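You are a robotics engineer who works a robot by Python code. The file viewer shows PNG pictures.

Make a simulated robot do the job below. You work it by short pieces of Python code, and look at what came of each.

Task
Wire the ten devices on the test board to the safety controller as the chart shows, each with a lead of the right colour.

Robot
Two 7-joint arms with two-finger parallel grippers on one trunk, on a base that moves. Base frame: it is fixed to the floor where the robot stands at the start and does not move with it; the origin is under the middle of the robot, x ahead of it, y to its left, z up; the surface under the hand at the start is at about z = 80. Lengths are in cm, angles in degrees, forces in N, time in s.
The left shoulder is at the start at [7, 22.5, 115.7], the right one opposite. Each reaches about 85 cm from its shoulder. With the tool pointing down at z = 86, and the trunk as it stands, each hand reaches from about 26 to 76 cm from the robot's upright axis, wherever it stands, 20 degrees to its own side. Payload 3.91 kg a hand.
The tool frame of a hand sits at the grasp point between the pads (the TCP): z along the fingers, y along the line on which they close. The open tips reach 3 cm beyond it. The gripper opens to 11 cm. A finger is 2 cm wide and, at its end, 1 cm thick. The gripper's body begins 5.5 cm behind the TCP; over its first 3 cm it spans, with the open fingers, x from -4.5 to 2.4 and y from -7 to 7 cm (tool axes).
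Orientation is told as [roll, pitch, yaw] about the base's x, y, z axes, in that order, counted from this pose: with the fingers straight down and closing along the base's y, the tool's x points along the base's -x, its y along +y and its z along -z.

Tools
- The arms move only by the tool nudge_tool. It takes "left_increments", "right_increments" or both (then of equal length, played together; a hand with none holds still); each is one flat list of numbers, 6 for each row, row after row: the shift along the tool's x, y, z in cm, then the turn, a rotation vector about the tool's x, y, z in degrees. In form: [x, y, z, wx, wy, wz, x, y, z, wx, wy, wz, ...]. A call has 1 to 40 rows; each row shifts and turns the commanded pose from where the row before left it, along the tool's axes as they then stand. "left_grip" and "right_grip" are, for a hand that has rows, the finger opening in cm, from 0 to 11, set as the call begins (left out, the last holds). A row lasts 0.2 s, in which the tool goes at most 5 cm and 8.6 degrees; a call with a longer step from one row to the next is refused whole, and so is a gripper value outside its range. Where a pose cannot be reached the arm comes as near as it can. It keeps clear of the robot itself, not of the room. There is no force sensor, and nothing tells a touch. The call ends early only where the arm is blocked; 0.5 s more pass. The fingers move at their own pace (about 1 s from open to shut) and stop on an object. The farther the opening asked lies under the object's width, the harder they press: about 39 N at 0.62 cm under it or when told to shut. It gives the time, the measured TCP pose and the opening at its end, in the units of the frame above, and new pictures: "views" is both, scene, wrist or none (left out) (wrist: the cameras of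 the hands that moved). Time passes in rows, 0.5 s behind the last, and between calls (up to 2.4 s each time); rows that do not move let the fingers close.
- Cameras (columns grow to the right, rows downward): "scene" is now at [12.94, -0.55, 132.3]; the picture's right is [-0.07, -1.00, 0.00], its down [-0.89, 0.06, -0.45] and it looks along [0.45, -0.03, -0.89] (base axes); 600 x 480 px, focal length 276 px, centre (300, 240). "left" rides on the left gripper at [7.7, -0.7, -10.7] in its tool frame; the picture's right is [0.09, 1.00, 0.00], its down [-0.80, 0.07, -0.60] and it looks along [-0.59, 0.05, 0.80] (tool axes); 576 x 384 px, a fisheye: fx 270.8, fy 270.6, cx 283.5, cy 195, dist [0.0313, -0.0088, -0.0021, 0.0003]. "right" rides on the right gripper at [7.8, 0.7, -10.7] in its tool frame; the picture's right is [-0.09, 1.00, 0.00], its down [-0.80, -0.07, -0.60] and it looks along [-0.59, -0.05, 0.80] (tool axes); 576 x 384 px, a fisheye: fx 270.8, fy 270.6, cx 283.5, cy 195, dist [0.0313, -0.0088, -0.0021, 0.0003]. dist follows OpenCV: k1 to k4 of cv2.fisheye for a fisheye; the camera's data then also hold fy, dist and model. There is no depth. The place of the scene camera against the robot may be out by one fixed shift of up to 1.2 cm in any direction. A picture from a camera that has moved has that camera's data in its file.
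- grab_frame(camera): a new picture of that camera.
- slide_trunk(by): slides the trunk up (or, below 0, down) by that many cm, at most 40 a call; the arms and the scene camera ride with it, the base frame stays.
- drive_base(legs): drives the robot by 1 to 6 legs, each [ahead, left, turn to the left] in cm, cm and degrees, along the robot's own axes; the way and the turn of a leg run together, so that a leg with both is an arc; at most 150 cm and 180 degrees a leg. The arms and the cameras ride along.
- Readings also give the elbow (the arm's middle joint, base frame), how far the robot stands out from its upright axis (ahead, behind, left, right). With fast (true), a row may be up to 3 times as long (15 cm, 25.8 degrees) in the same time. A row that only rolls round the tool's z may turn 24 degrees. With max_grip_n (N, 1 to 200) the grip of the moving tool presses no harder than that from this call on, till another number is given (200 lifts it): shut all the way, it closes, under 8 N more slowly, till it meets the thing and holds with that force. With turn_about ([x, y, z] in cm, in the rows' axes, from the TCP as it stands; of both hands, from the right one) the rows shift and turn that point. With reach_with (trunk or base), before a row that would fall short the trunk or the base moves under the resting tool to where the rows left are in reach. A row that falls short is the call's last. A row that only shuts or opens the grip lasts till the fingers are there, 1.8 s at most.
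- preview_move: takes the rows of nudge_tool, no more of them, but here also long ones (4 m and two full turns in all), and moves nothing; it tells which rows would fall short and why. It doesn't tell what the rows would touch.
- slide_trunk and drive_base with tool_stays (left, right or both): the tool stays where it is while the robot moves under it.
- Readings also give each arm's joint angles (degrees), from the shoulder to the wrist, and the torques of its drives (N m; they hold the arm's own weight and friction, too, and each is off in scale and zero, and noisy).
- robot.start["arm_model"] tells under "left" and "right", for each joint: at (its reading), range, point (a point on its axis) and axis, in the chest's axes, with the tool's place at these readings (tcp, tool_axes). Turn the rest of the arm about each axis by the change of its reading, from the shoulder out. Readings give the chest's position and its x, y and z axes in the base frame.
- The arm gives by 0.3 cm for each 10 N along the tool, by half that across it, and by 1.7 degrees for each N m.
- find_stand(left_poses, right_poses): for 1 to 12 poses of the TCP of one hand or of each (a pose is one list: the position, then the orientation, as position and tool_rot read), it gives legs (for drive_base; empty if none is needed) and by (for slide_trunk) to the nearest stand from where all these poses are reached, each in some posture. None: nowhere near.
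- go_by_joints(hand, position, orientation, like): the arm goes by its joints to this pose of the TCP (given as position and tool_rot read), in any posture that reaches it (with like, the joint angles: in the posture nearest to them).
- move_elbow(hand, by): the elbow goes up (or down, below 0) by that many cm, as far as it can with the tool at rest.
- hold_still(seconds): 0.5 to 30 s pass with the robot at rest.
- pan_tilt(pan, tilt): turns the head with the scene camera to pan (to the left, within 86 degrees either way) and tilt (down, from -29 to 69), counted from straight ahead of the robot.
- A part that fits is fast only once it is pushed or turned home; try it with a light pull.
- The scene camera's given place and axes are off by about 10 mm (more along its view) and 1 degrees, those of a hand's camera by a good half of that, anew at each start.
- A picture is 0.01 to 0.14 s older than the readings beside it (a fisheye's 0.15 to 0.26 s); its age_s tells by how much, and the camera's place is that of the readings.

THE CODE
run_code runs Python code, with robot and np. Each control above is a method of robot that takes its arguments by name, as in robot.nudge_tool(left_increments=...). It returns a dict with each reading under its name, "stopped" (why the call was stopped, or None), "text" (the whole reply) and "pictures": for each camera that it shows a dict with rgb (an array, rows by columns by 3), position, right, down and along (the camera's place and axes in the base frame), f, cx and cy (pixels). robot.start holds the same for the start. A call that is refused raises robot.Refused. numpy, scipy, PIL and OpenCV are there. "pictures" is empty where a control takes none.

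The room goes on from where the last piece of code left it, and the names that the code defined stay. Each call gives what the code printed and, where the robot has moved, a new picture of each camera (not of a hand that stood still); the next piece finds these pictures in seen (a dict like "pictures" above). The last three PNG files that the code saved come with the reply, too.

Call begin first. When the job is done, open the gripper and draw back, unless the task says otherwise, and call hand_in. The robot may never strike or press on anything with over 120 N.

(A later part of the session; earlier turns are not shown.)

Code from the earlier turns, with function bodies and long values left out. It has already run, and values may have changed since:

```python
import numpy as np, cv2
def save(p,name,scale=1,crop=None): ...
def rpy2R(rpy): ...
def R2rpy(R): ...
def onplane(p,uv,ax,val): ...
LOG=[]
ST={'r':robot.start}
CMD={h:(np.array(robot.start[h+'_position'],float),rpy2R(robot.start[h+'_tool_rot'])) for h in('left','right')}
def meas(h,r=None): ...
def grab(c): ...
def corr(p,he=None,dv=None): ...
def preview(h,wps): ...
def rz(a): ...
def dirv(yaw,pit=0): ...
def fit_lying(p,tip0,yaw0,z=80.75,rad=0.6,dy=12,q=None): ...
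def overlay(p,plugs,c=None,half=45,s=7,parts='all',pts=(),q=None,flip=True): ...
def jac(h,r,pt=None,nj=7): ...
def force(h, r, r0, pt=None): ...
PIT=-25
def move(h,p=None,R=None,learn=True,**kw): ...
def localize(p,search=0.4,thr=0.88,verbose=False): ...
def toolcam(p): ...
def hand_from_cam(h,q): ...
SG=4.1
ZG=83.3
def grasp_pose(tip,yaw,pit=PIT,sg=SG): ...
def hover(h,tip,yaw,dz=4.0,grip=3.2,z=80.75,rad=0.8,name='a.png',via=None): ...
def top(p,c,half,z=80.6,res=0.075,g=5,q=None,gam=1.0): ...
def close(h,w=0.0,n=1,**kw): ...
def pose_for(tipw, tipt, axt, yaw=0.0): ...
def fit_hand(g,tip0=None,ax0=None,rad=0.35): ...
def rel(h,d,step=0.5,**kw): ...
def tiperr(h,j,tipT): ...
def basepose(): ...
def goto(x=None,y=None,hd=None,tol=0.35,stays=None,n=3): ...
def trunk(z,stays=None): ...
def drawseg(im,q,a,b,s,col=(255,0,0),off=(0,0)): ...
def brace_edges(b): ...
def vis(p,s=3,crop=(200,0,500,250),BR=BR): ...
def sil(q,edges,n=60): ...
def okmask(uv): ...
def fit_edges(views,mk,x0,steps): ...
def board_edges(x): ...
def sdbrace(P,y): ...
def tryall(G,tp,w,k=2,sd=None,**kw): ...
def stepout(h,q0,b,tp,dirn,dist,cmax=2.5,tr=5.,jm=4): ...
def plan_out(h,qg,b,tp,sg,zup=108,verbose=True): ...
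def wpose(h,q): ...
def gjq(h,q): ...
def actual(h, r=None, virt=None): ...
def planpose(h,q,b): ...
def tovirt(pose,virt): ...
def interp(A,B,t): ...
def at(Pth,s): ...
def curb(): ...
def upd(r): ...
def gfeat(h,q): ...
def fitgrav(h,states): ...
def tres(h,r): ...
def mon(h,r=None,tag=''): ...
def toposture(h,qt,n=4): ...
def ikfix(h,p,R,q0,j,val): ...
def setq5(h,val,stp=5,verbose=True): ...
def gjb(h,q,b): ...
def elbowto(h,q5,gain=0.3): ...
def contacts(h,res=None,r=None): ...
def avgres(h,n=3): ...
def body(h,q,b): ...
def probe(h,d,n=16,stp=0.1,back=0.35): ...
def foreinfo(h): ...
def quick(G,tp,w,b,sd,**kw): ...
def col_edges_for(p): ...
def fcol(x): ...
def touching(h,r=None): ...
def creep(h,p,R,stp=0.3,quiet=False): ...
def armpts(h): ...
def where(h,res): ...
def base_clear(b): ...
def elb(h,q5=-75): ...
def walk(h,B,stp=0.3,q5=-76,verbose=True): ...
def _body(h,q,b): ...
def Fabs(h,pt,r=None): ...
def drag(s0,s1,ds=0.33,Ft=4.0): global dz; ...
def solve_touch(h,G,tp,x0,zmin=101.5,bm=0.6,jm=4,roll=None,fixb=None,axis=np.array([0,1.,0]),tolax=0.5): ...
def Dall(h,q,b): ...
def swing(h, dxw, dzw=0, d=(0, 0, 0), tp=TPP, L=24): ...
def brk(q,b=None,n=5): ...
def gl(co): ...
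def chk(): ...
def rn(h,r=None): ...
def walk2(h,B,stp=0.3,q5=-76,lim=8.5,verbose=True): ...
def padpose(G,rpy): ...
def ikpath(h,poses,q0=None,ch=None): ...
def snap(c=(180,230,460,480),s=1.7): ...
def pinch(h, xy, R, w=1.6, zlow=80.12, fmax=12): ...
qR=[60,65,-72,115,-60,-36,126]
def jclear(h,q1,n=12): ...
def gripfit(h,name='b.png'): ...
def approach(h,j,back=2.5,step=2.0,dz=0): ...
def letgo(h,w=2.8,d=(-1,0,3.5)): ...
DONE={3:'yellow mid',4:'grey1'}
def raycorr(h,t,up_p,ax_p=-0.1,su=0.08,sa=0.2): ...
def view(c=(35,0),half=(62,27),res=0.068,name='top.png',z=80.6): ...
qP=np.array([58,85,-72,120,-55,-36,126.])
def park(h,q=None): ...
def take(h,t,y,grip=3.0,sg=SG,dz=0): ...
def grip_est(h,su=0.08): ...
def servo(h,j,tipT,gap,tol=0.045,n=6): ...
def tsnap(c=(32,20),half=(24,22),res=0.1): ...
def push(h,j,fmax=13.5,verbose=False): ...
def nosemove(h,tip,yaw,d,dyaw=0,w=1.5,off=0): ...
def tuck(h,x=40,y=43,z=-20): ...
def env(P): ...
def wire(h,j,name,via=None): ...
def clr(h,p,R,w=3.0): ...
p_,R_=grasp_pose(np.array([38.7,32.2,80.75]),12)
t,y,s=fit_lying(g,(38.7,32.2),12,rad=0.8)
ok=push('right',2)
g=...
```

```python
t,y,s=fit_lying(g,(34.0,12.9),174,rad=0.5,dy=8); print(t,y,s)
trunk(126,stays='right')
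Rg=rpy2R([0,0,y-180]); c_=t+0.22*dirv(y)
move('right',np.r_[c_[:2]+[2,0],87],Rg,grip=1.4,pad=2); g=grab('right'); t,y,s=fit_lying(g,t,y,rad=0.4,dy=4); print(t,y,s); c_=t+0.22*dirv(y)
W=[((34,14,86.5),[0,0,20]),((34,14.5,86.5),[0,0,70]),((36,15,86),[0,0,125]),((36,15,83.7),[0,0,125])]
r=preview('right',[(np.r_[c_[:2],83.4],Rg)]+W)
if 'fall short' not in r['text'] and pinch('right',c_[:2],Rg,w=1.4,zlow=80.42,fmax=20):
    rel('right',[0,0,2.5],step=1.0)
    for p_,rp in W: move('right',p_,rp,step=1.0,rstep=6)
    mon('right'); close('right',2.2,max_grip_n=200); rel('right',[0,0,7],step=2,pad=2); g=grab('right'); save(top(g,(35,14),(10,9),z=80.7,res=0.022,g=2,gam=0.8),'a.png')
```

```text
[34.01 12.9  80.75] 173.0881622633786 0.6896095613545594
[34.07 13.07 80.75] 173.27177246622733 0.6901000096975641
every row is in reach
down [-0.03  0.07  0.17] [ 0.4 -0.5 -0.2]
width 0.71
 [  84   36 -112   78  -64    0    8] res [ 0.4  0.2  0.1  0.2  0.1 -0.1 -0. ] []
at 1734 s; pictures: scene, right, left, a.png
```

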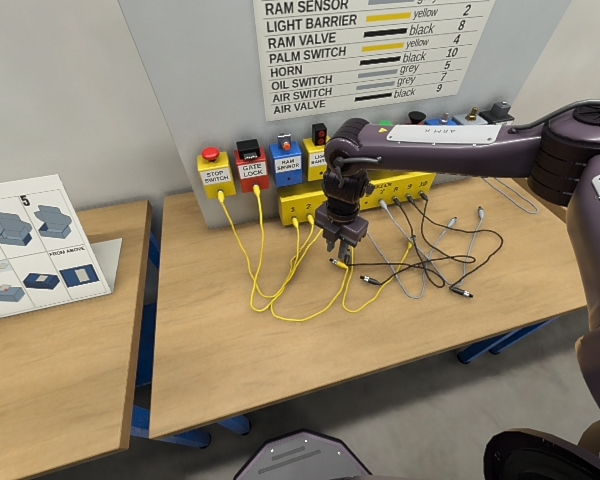

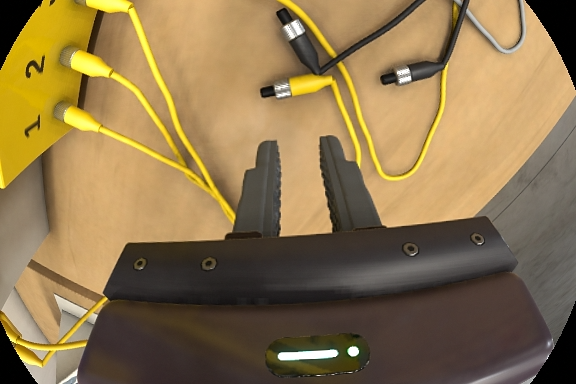

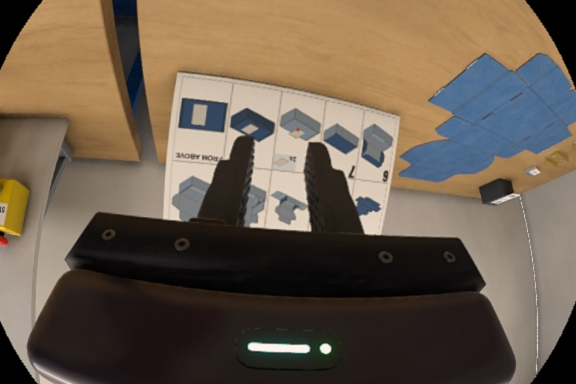

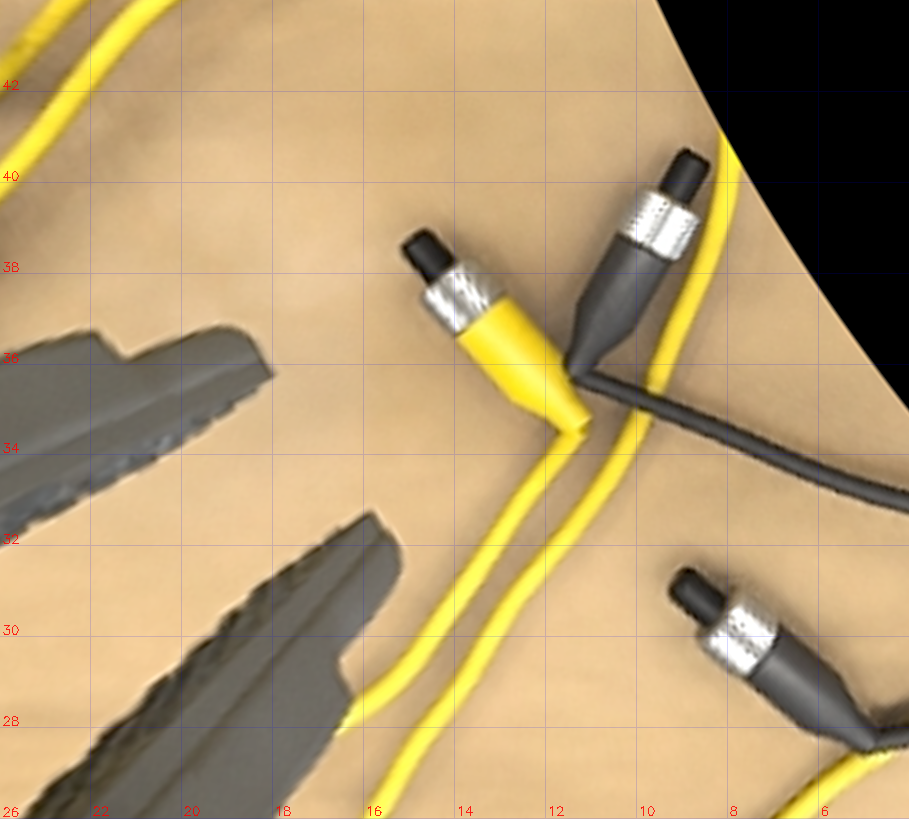

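```python
t,y,s=fit_lying(g,(38.7,14.8),41,rad=0.5,dy=8); print(t,y,s)
move('right',(37,14,90),[0,0,60],step=2,rstep=7)
o=nosemove('right',t,y,(-0.3,3.0),dyaw=-5); mon('right')
if o: t,y=hover('right',o[0],o[1],grip=2.6)
```

```text
[38.77 14.91 80.75] 41.60556517756763 0.7272838617962105
[39.14 15.05 80.75] 41.6 0.68 {}
down [ 0.11 -0.05 -0.01] [-0.1 -0.1  1.1]
width 0.69
 [  83   31 -102   70  -72   -1   94] res [ 0.2 -0.  -0.3 -0.4 -0.   0.1 -0. ] []
plug [39.14 17.51 80.75] 50.7 score 0.15
at 1746 s; pictures: scene, right, a.png
```

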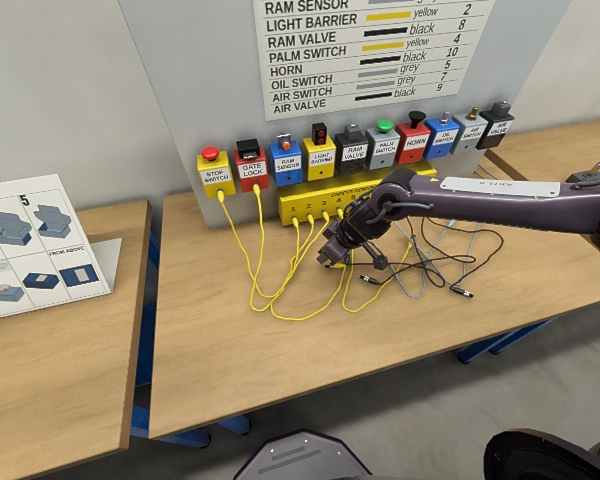

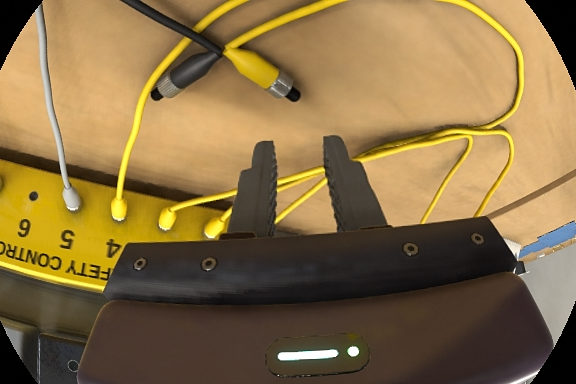

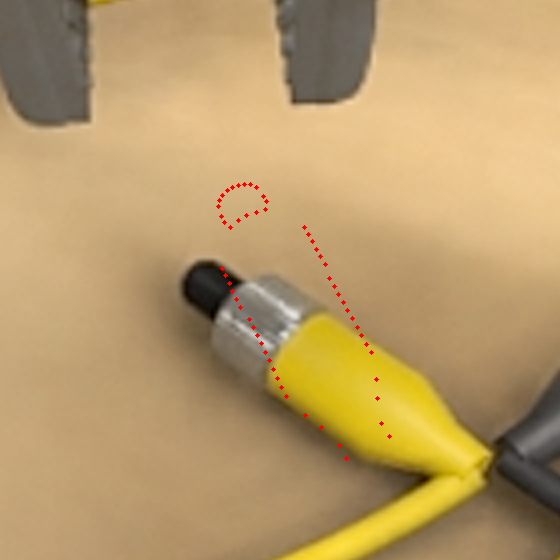

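```python
def findplug(g,px_tip,px_boot,z=80.75):
    q=corr(g); a=onplane(q,np.array(px_tip,float),2,z); b=onplane(q,np.array(px_boot,float),2,z); d=a-b
    return a,np.degrees(np.arctan2(d[1],d[0])),np.linalg.norm(d)
t,y,L_=findplug(LOG[-1],(295,96),(225,51)); print(t,y,L_)
t,y=hover('right',t,y,grip=2.6); mon('right')
```

```text
[37.22 17.01 80.75] 78.57977089645868 5.32487918202214
plug [37.14 17.19 80.75] 77.4 score 0.67
 [  83   53 -107   85  -50   16   46] res [-0.1 -0.3  0.2  0.4 -0.1 -0.1  0.1] []
at 1748 s; pictures: scene, right, a.png
```

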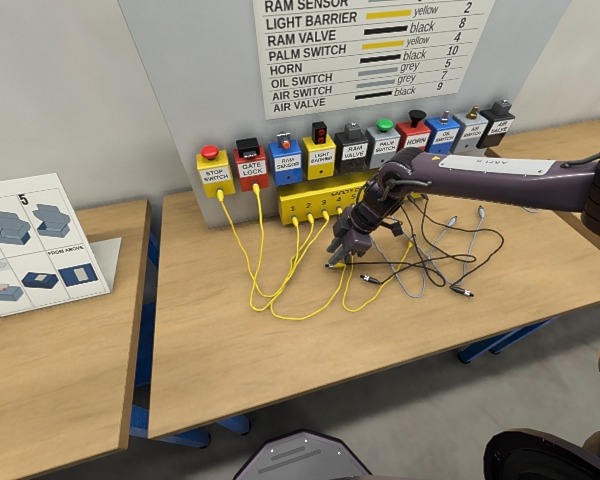

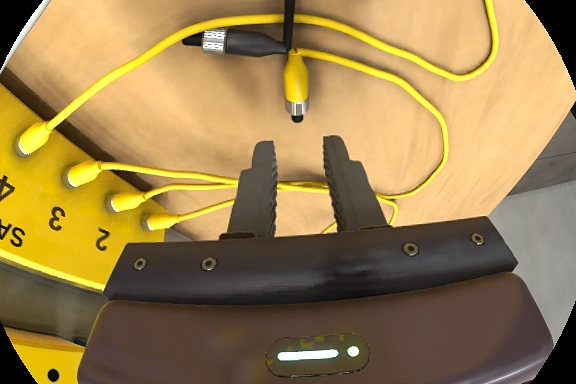

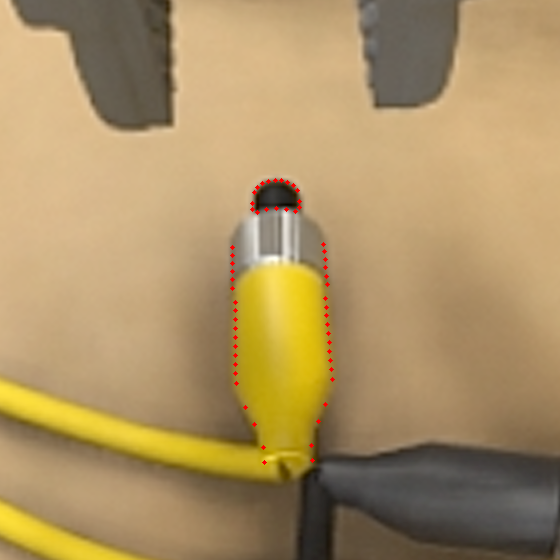

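```python
if take('right',t,y,grip=2.6):
    rel('right',[0,0,4],step=1.5,pad=1); grip_est('right'); move('right',(36,16,98),[0,PIT,30],step=1.5,rstep=6); trunk(132,stays='right')
    ok=wire('right',13,'YH',via=[(42,13.6,101.3)])
    if ok: move('right',(40,12,109),None); move('right',(32,8,108),None); gjq('right',np.array(qR,float)); goto(-17,5,0,n=1); park('right'); r=upd(robot.pan_tilt(pan=0,tilt=52)); gs=view()
```

```text
at [-0.14  0.05 -0.06] width 1.35 F [-0.2 -0.5  0.3]
in hand: up -0.01 side 0.13 ang 0.5 -0.4 score 0.94 width 1.35
  tip: up 0.13 axial -0.22
 [ 86  44 -95  81 -61 -17 124] res [ 0.1 -0.1 -0.2 -0.2  0.1  0.  -0.1] []
in hand: up -0.01 side 0.13 ang 0.6 -0.5 score 1.06 width 1.35
  tip: up 0.13 axial -0.23
   [-2.43 -0.03  0.05] n7 [-1.4  -0.02 -0.  ] n3
   [-1.39 -0.02  0.  ] n3 [-0.31  0.05  0.02] n5 [-0.29 -0.06  0.05] n4 [-0.3  -0.03 -0.03] n5
-0.15:-0.33/0 -0.00:-0.15/0 0.15:-0.04/0 0.30:0.05/1 0.45:0.18/2 0.60:0.25/4 0.75:0.37/4 0.90:0.50/7 1.05:0.59/10 1.20:0.65/10 1.35:0.96/9 1.50:1.03/8 1.65:1.11/13 1.80:1.10/15 | lateral [ 0. -0.] [-0.8  3.4] n 5
pull 1.20:1.10/2.8 1.00:1.10/1.5 0.85:1.10/-3.4 HELD
reseat [1.1  0.01 0.  ] [-9.8  0.2  0.4]
base [-16.87   4.55   0.  ]
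at 1784 s; pictures: scene, right, left, b.png, top.png
```

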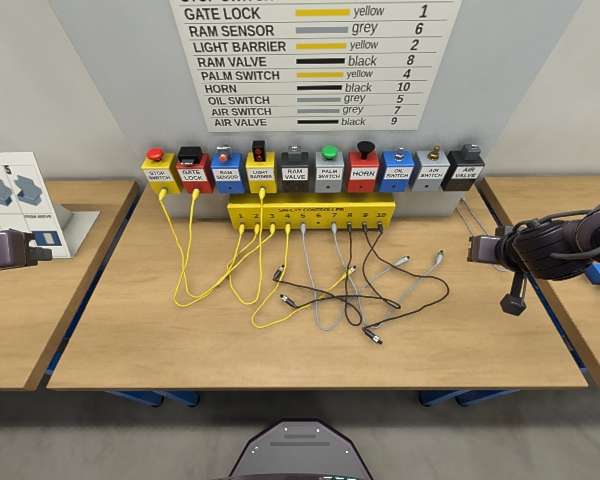

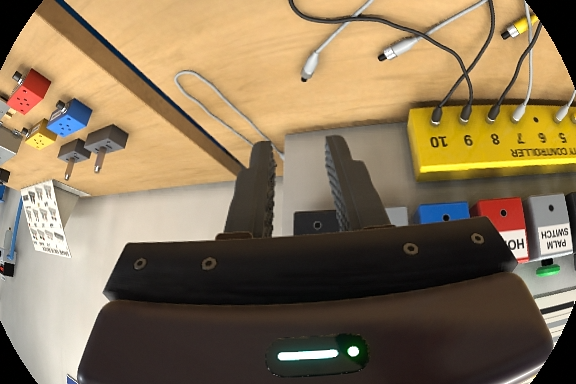

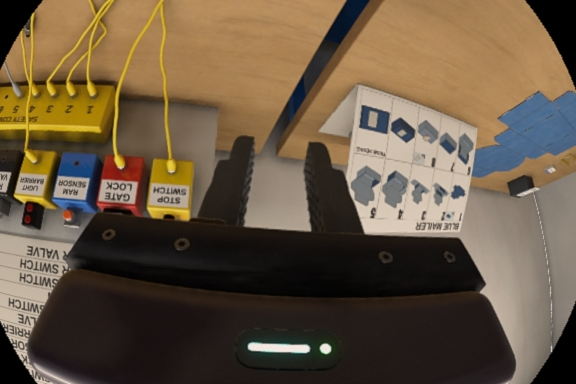

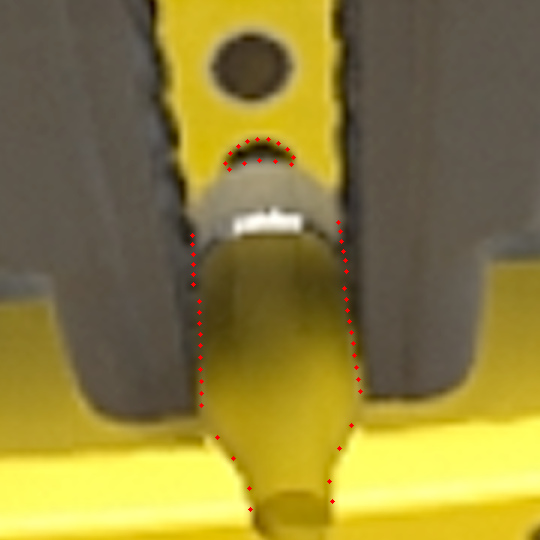

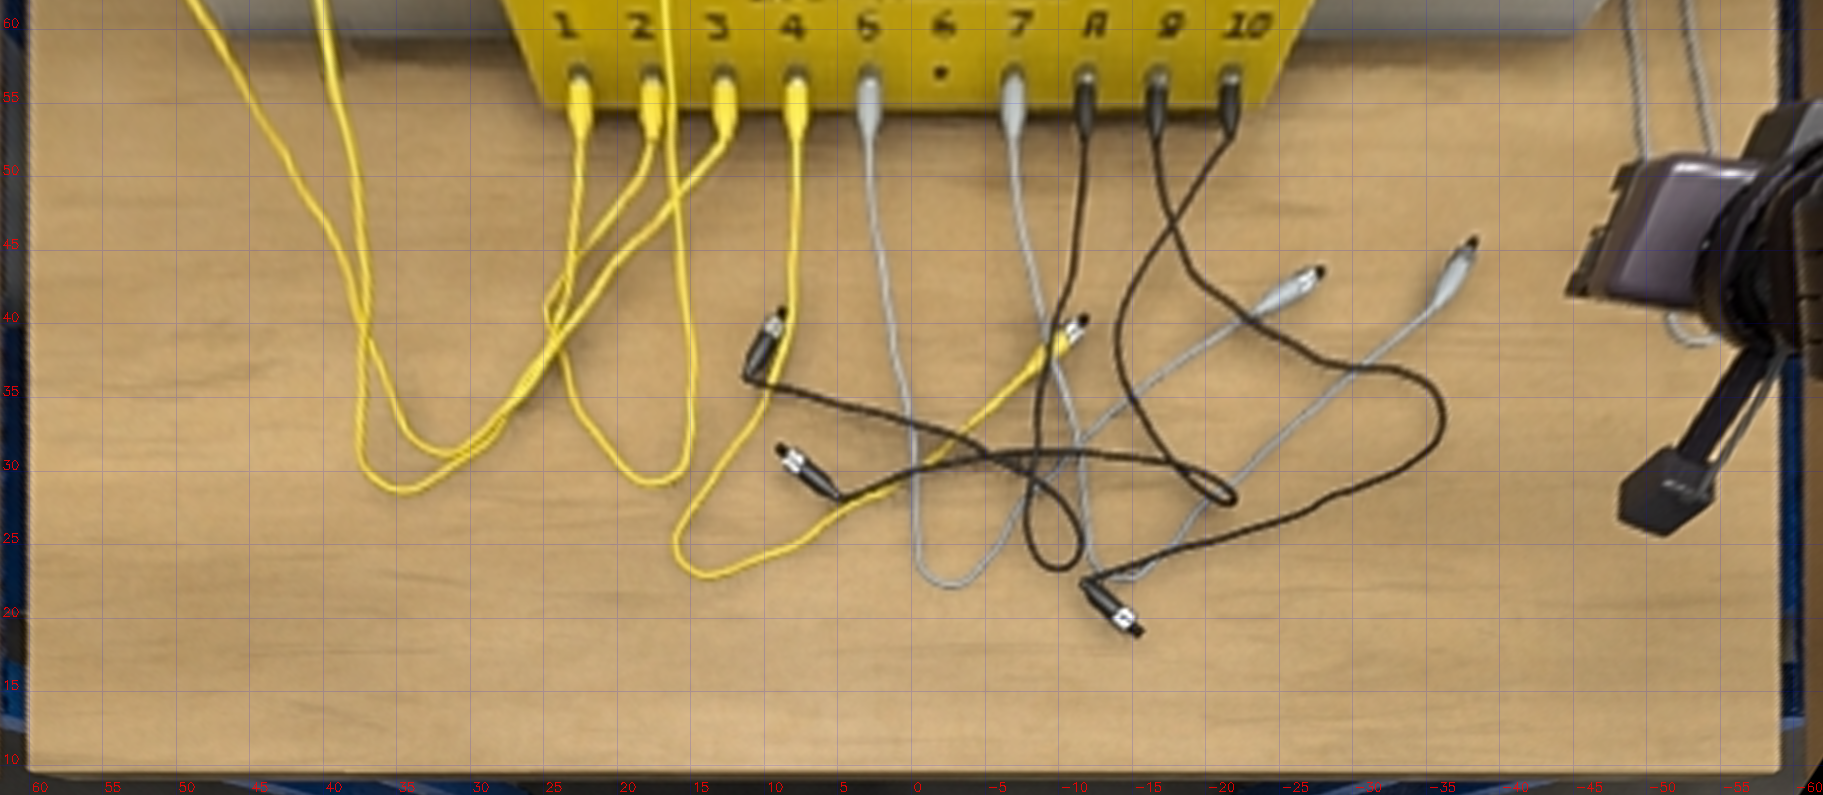

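```python
gjq('right',np.array(qR,float)); goto(-18,-30,0,n=2); print(meas('left')[0],meas('right')[0]); trunk(127)
r=preview('right',[((39,-53,92),[0,0,85]),((39,-53,83.1),[0,0,85]),((15,-52,83.3),[0,0,85])])
move('right',(38,-52,95),[0,-15,45],grip=2.0); move('right',(39,-51.5,88),[0,0,85],pad=2); mon('right')
g=grab('right'); save(top(g,(42,-53),(6,8),z=80.22,res=0.02,g=1),'a.png')
```

```text
base [-18.12 -30.18  -0.3 ]
[ 22.24  12.46 112.27] [ 32.8  -55.5   99.89]
every row is in reach
 [ 80  30 -98  65 -74  -2  40] res [-0.3  0.4  0.2  0.2  0.1 -0.1  0. ] []
at 1794 s; pictures: scene, right, left, a.png
```

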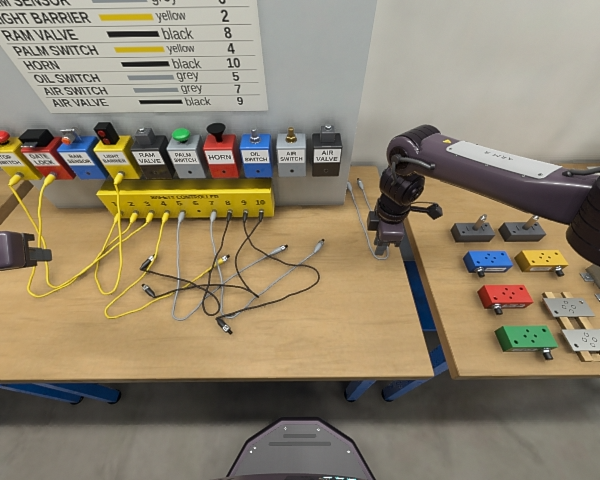

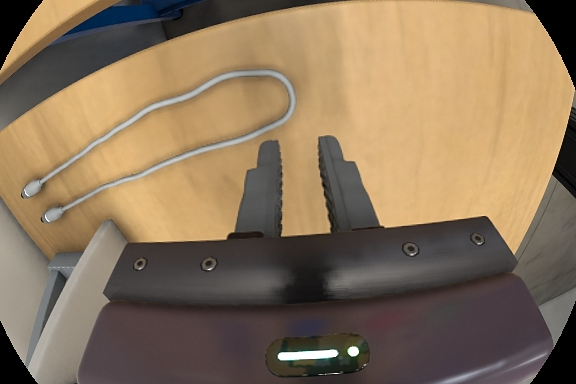

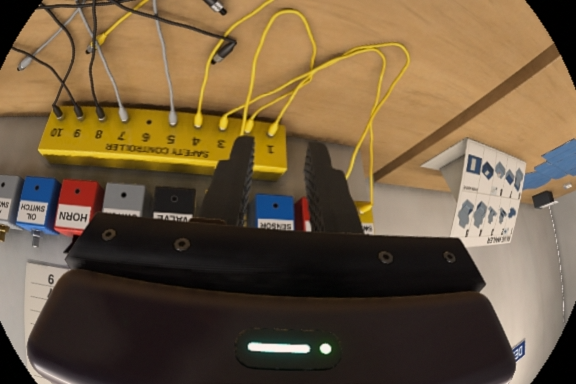

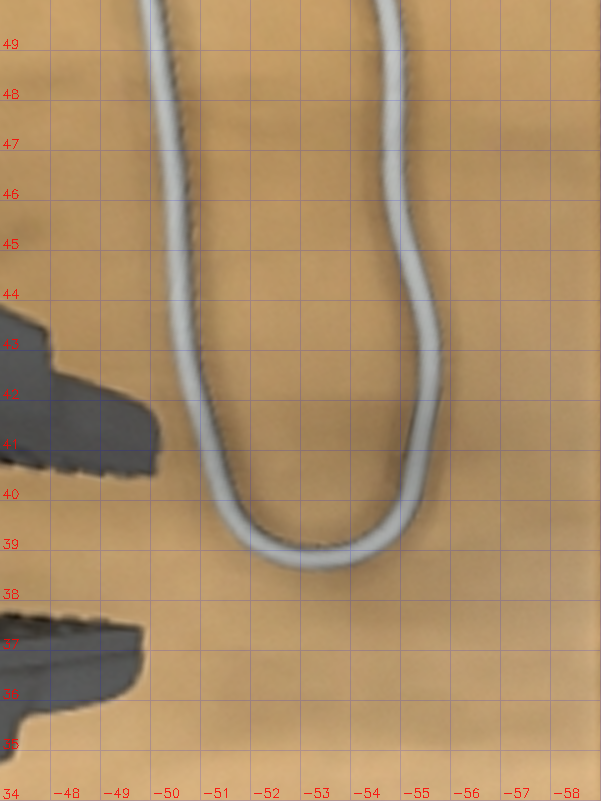

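```python
chk()
print(DONE)
```

```text
{3: 'yellow mid', 4: 'grey1', 6: 'grey2', 9: 'blackH', 8: 'K1', 10: 'YB', 7: 'K2', 0: 'YA', 11: 'YA', 1: 'YH', 2: 'YB', 13: 'YH'}
at 1794 s; pictures: none, as the robot has not moved
```

```python
gs=view((42,-25),(45,36),0.08)
g=grab('right'); save(g['rgb'],'a.png')
save(cv2.resize(gs['rgb'],None,fx=2,fy=2),'b.png')
```

```text
at 1794 s; pictures: top.png, a.png, b.png
```

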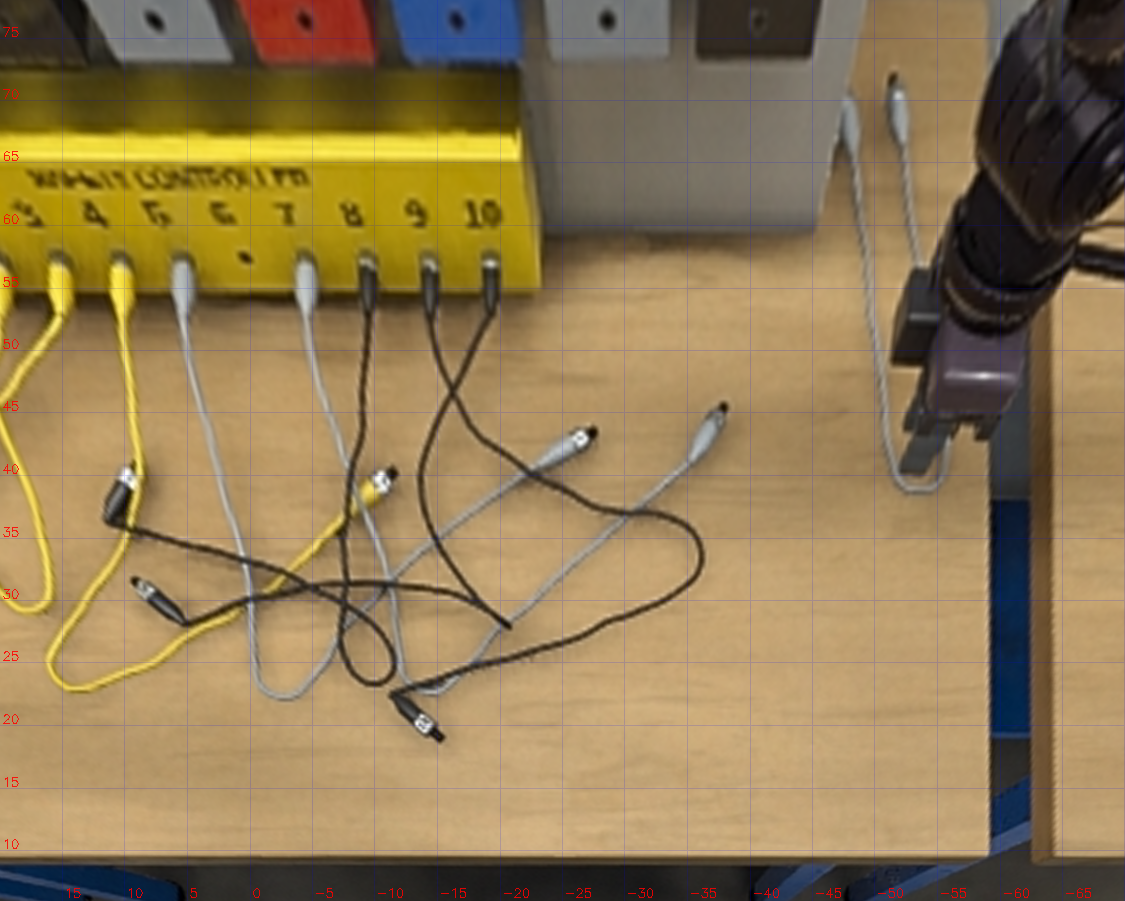

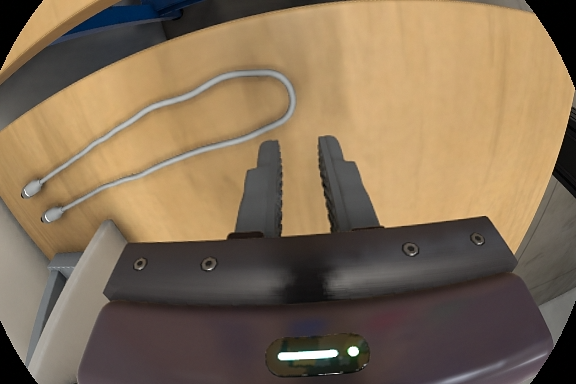

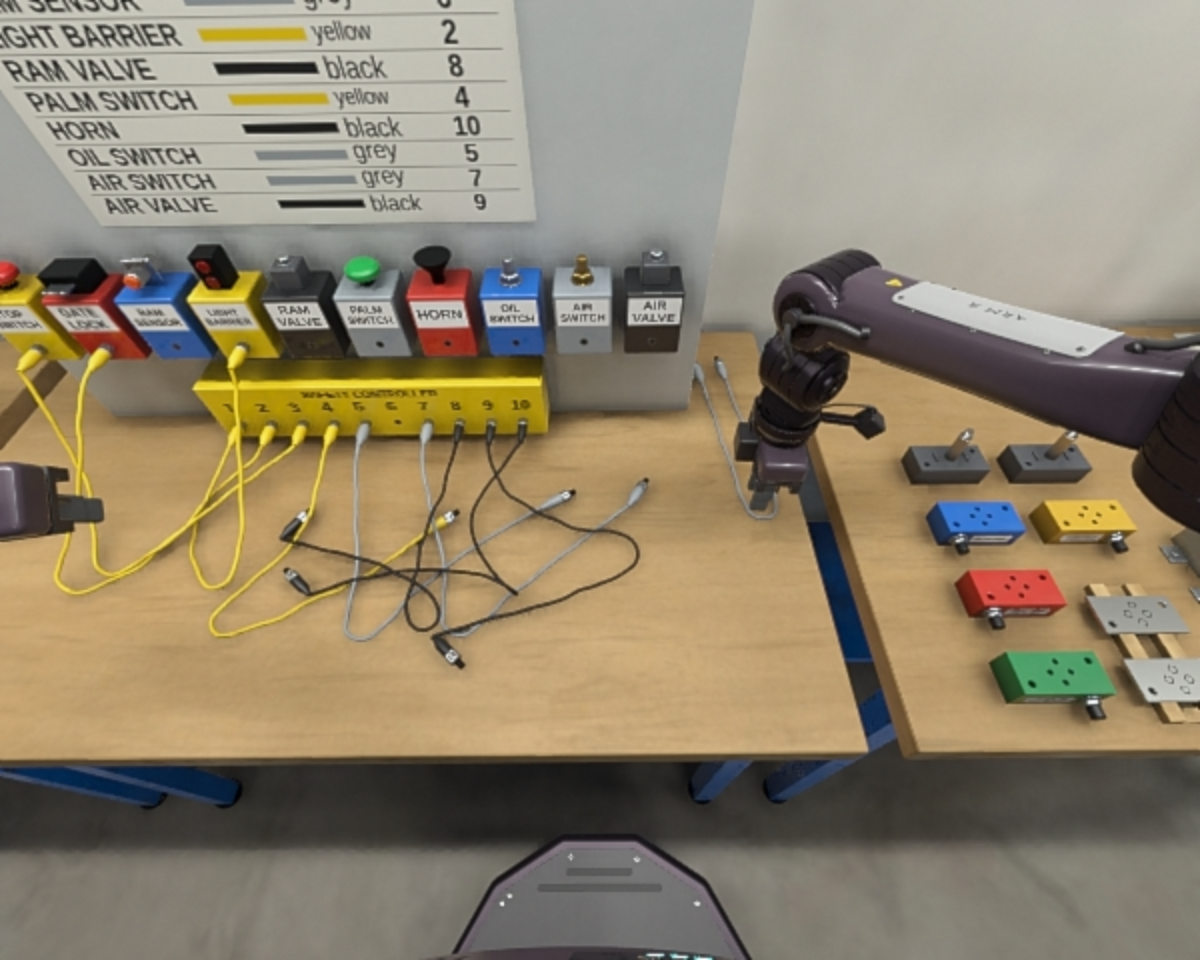

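```python
ok=pinch('right',(38.85,-53.3),rpy2R([0,0,88])); print(ok); mon('right')
g=grab('right'); save(g['rgb'],'a.png')
```

```text
down [-0.07 -0.06  0.08] [-0.2  0.1 -0.3]
width 0.39
True
 [  76   29 -100   60  -69   -2   33] res [-0.  -0.1  0.1  0.1  0.  -0.   0. ] []
at 1800 s; pictures: scene, right, a.png
```

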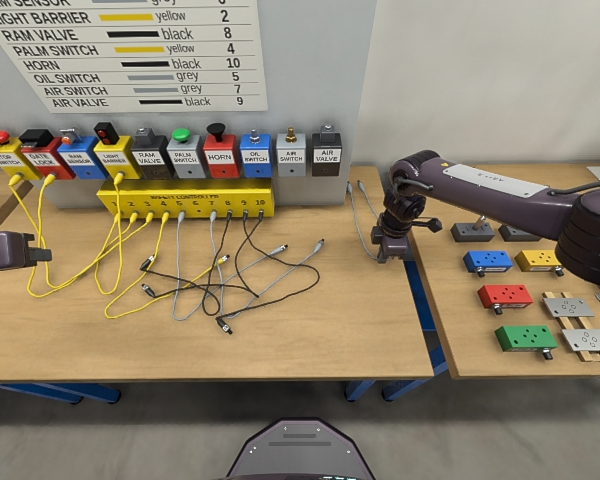

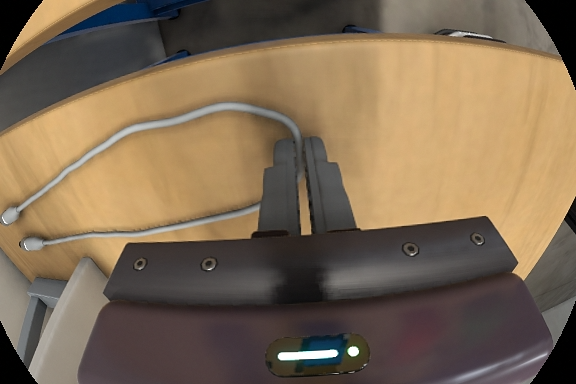

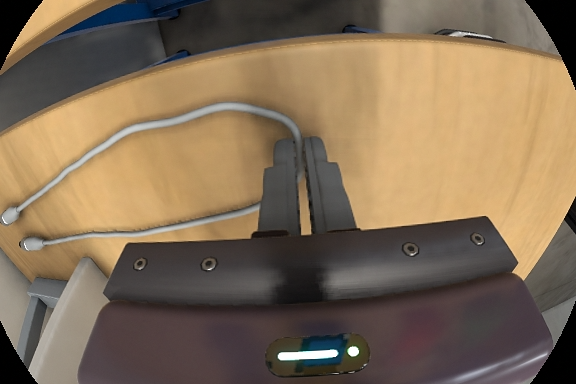

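```python
rel('right',[0,0,0.6],step=0.6)
p=CMD['right'][0]
r=preview('right',[((28,-52.5,p[2]),[0,0,88]),((16.5,-51,p[2]),[0,0,88])])
move('right',(28,-52.5,p[2]),rpy2R([0,0,88]),step=1.5); mon('right')
ims=[]; tsnap((42,-40),(25,36),0.1)
move('right',(16.5,-51,p[2]),rpy2R([0,0,88]),step=1.5); mon('right')
tsnap((42,-40),(25,36),0.1); save(np.hstack(ims),'a.png')
```

```text
every row is in reach
 [ 73  46 -98  92 -70 -13  47] res [-0.8  0.1 -0.2  0.3 -0.   0.1 -0. ] []
 [  69   55 -101  116  -69  -23   59] res [-0.3 -0.9  0.  -0.1 -0.   0.1 -0.1] []
at 1804 s; pictures: scene, right, a.png
```

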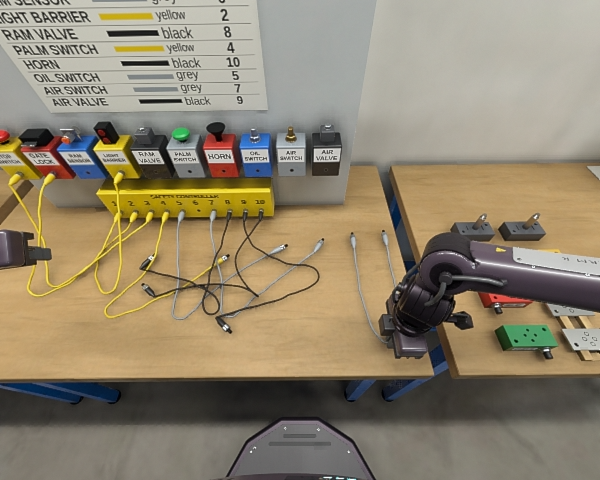

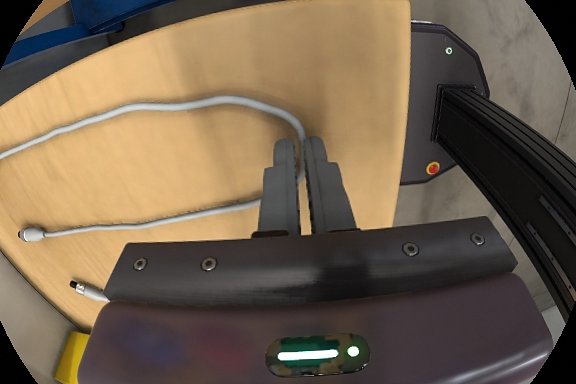

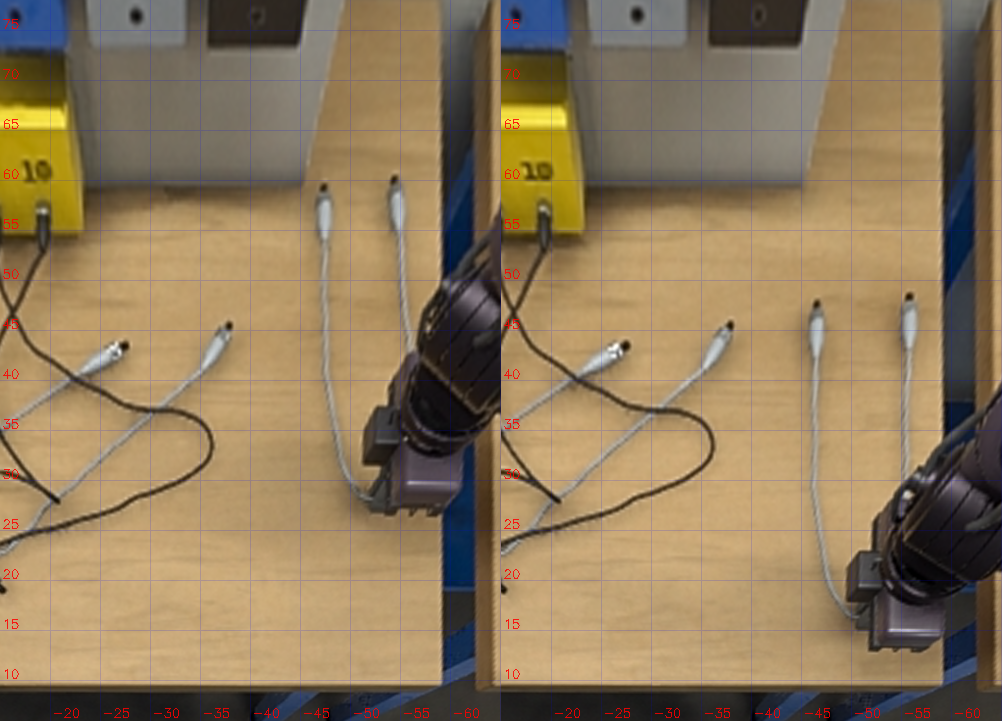

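```python
rel('right',[0,0,-0.4],step=0.5); close('right',2.0,max_grip_n=200); rel('right',[0,0,3],step=1.5); move('right',(22,-51,98),rpy2R([0,0,80]))
print(PIT,SG,ZG,qR,qP); print(jclear('right',np.array(qR,float)))
print(wpose('right',np.array(qR,float))[0],R2rpy(wpose('right',np.array(qR,float))[1]))
gs=view((42,-25),(45,36),0.08)
```

```text
-25 4.1 83.3 [60, 65, -72, 115, -60, -36, 126] [ 58.  85. -72. 120. -55. -36. 126.]
{'board': 25.9, 'dev': 21.8, 'table': 12.7, 'cardL': 99, 'partsR': 11.8}
[ 32.72 -55.51  95.58] [  0.83 -31.58  -0.76]
at 1808 s; pictures: scene, right, top.png
```

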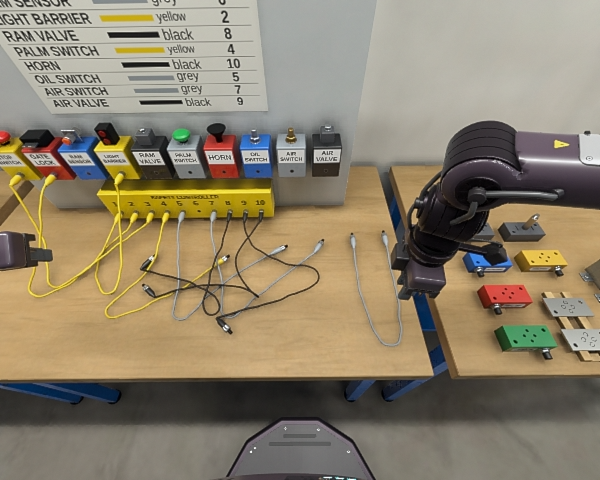

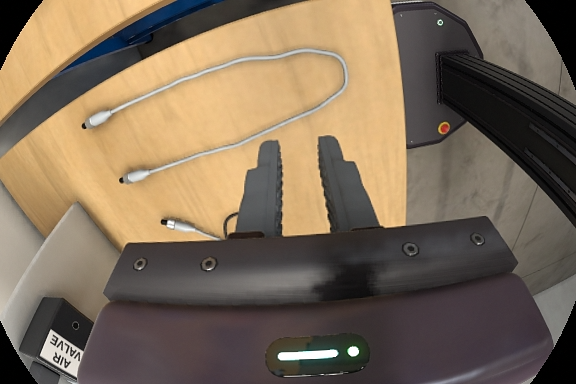

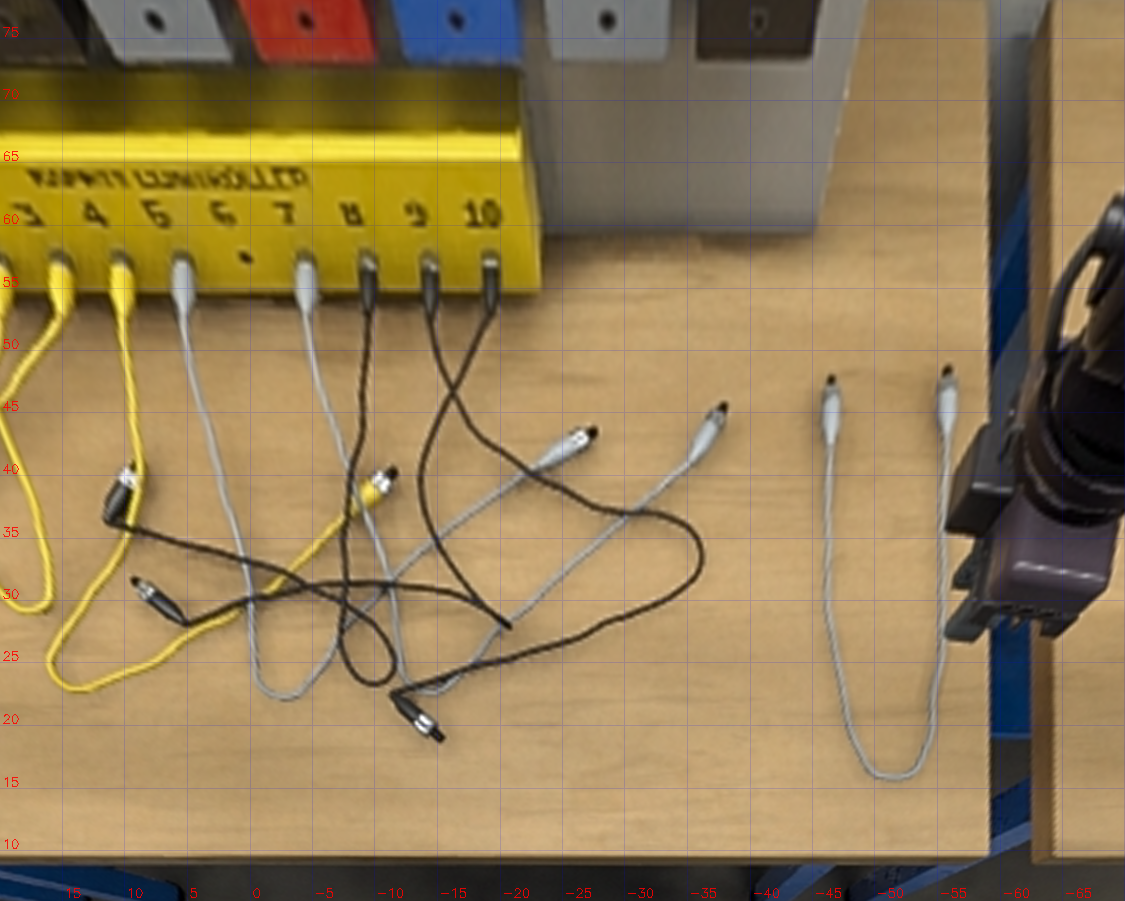

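```python
gjq('right',qP); print(meas('right')[0])
print(actual('right',virt=[-17,-57,0,127]),actual('left',virt=[-17,-57,0,127]))
goto(-17,-57,0)
print(jclear('left',np.array(qR,float))); gjq('left',np.array(qR,float)); print(meas('left')[0])
r=preview('left',[((42,-46.5,95),[0,PIT,0]),((44,-46.5,83.3),[0,PIT,0])])
```

```text
[ 28.83 -69.36  97.3 ]
{} {}
base [-17.08 -56.76  -0.5 ]
{'board': 23.0, 'dev': 17.2, 'table': 12.1, 'cardL': 81.4, 'partsR': 32.8}
[ 34.47 -32.1   94.93]
every row is in reach
at 1817 s; pictures: scene, right, left
```

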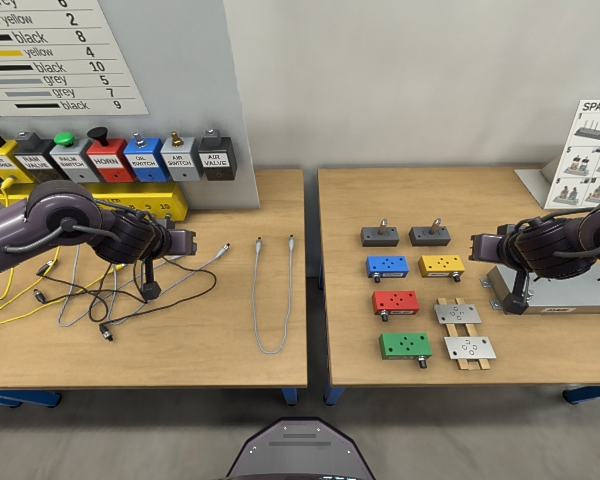

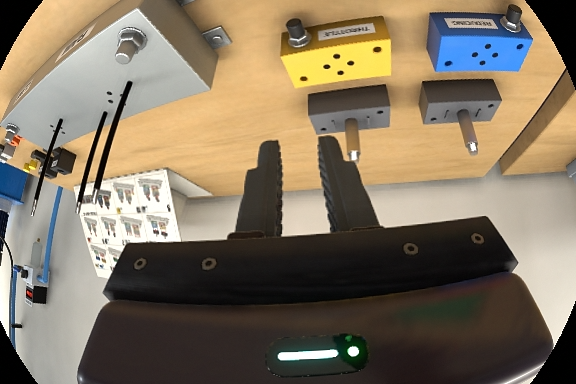

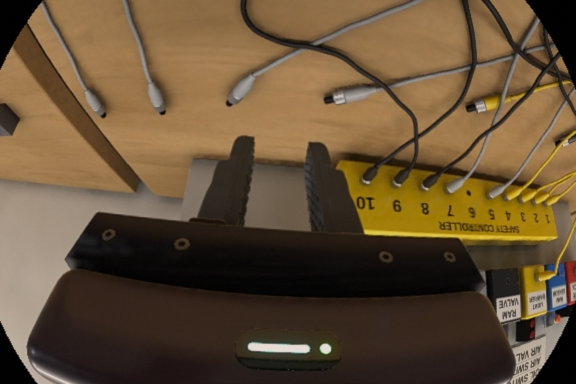

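```python
mon('right'); print(meas('right')[0],ST['r']['right_elbow'] if 'right_elbow' in ST['r'] else [k for k in ST['r'] if 'elbow' in k])
r=upd(robot.pan_tilt(pan=-55,tilt=40)); gs=grab('scene'); g=grab('right')
save(cv2.resize(gs['rgb'],None,fx=2,fy=2),'a.png'); save(cv2.resize(g['rgb'],None,fx=2,fy=2),'b.png')
```

```text
[ 68  86 -82 121 -55 -35 127] res [-0.3  0.1 -0.  -0.  -0.  -0.  -0. ] []
[ 30.33 -96.01  97.34] [-5.68, -109.33, 125.43]
at 1819 s; pictures: scene, a.png, b.png
```

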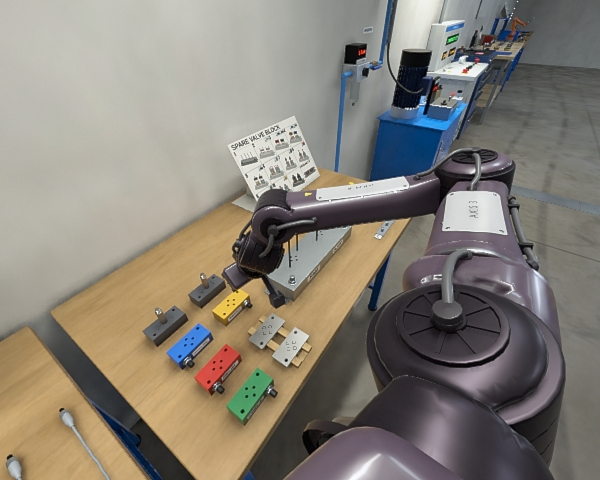

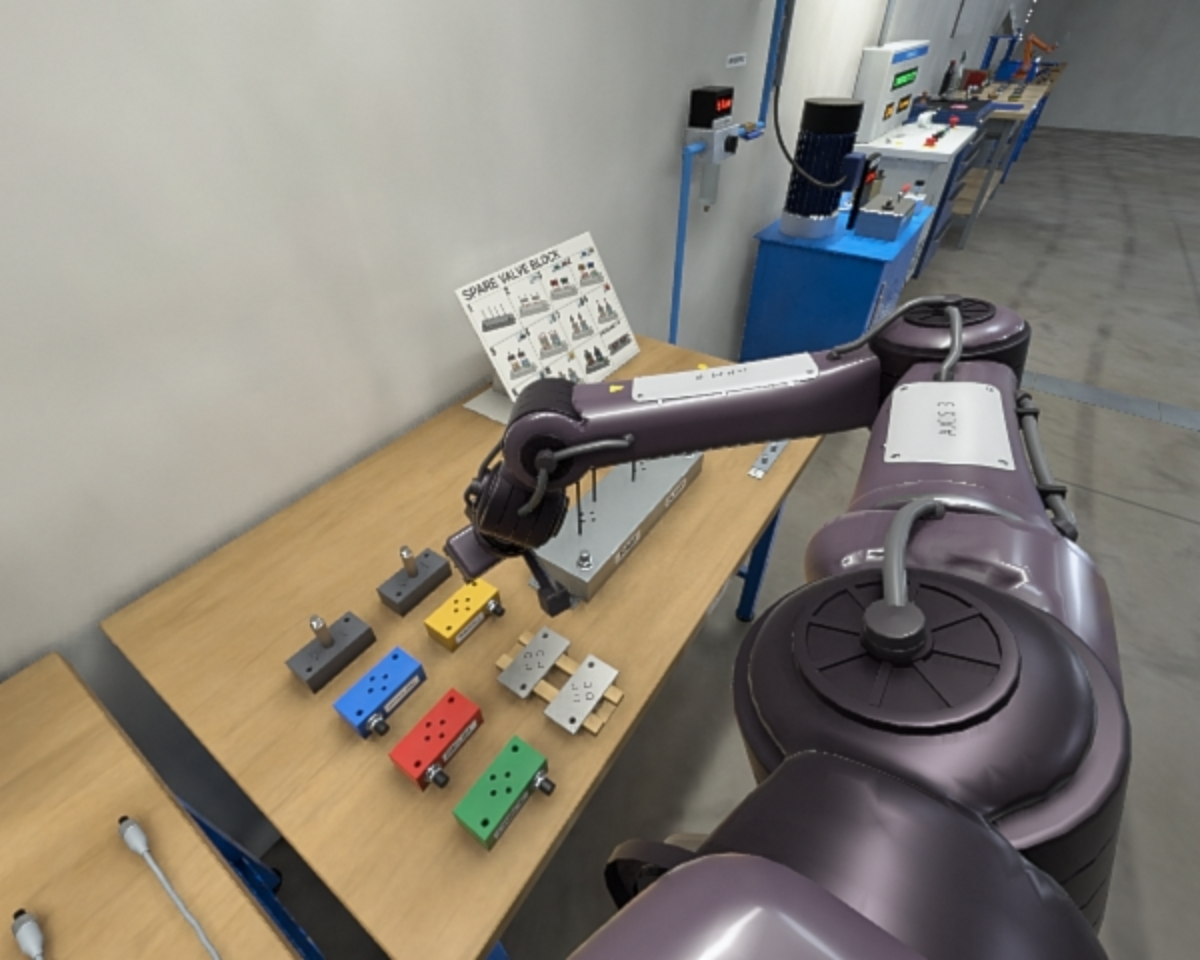

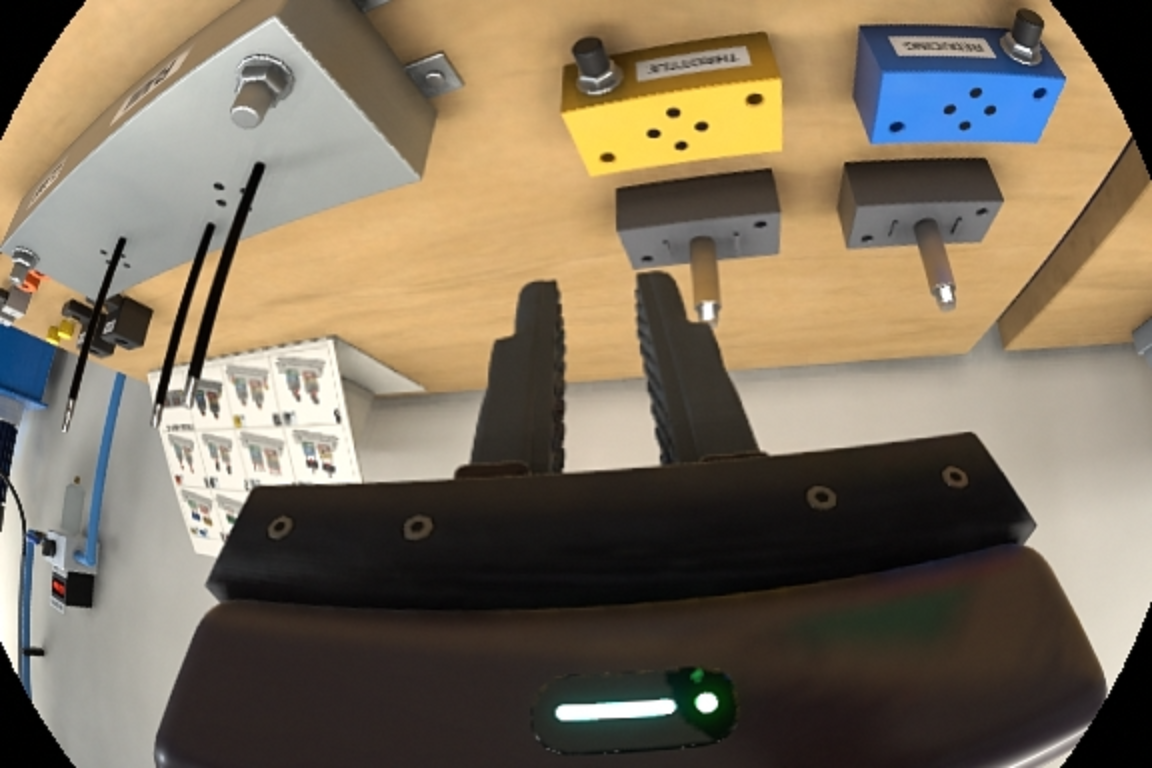

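```python
r=upd(robot.pan_tilt(pan=0,tilt=52))
t,y=hover('left',(47.9,-46.5),0,via=95,grip=3.0); mon('left')
```

```text
plug [ 48.01 -46.49  80.75] -1.3 score 0.53
 [ 61  26 -73  73 -61 -41 119] res [-0.6  0.3  0.2  0.1  0.1  0.1 -0. ] []
at 1823 s; pictures: scene, left, a.png
```

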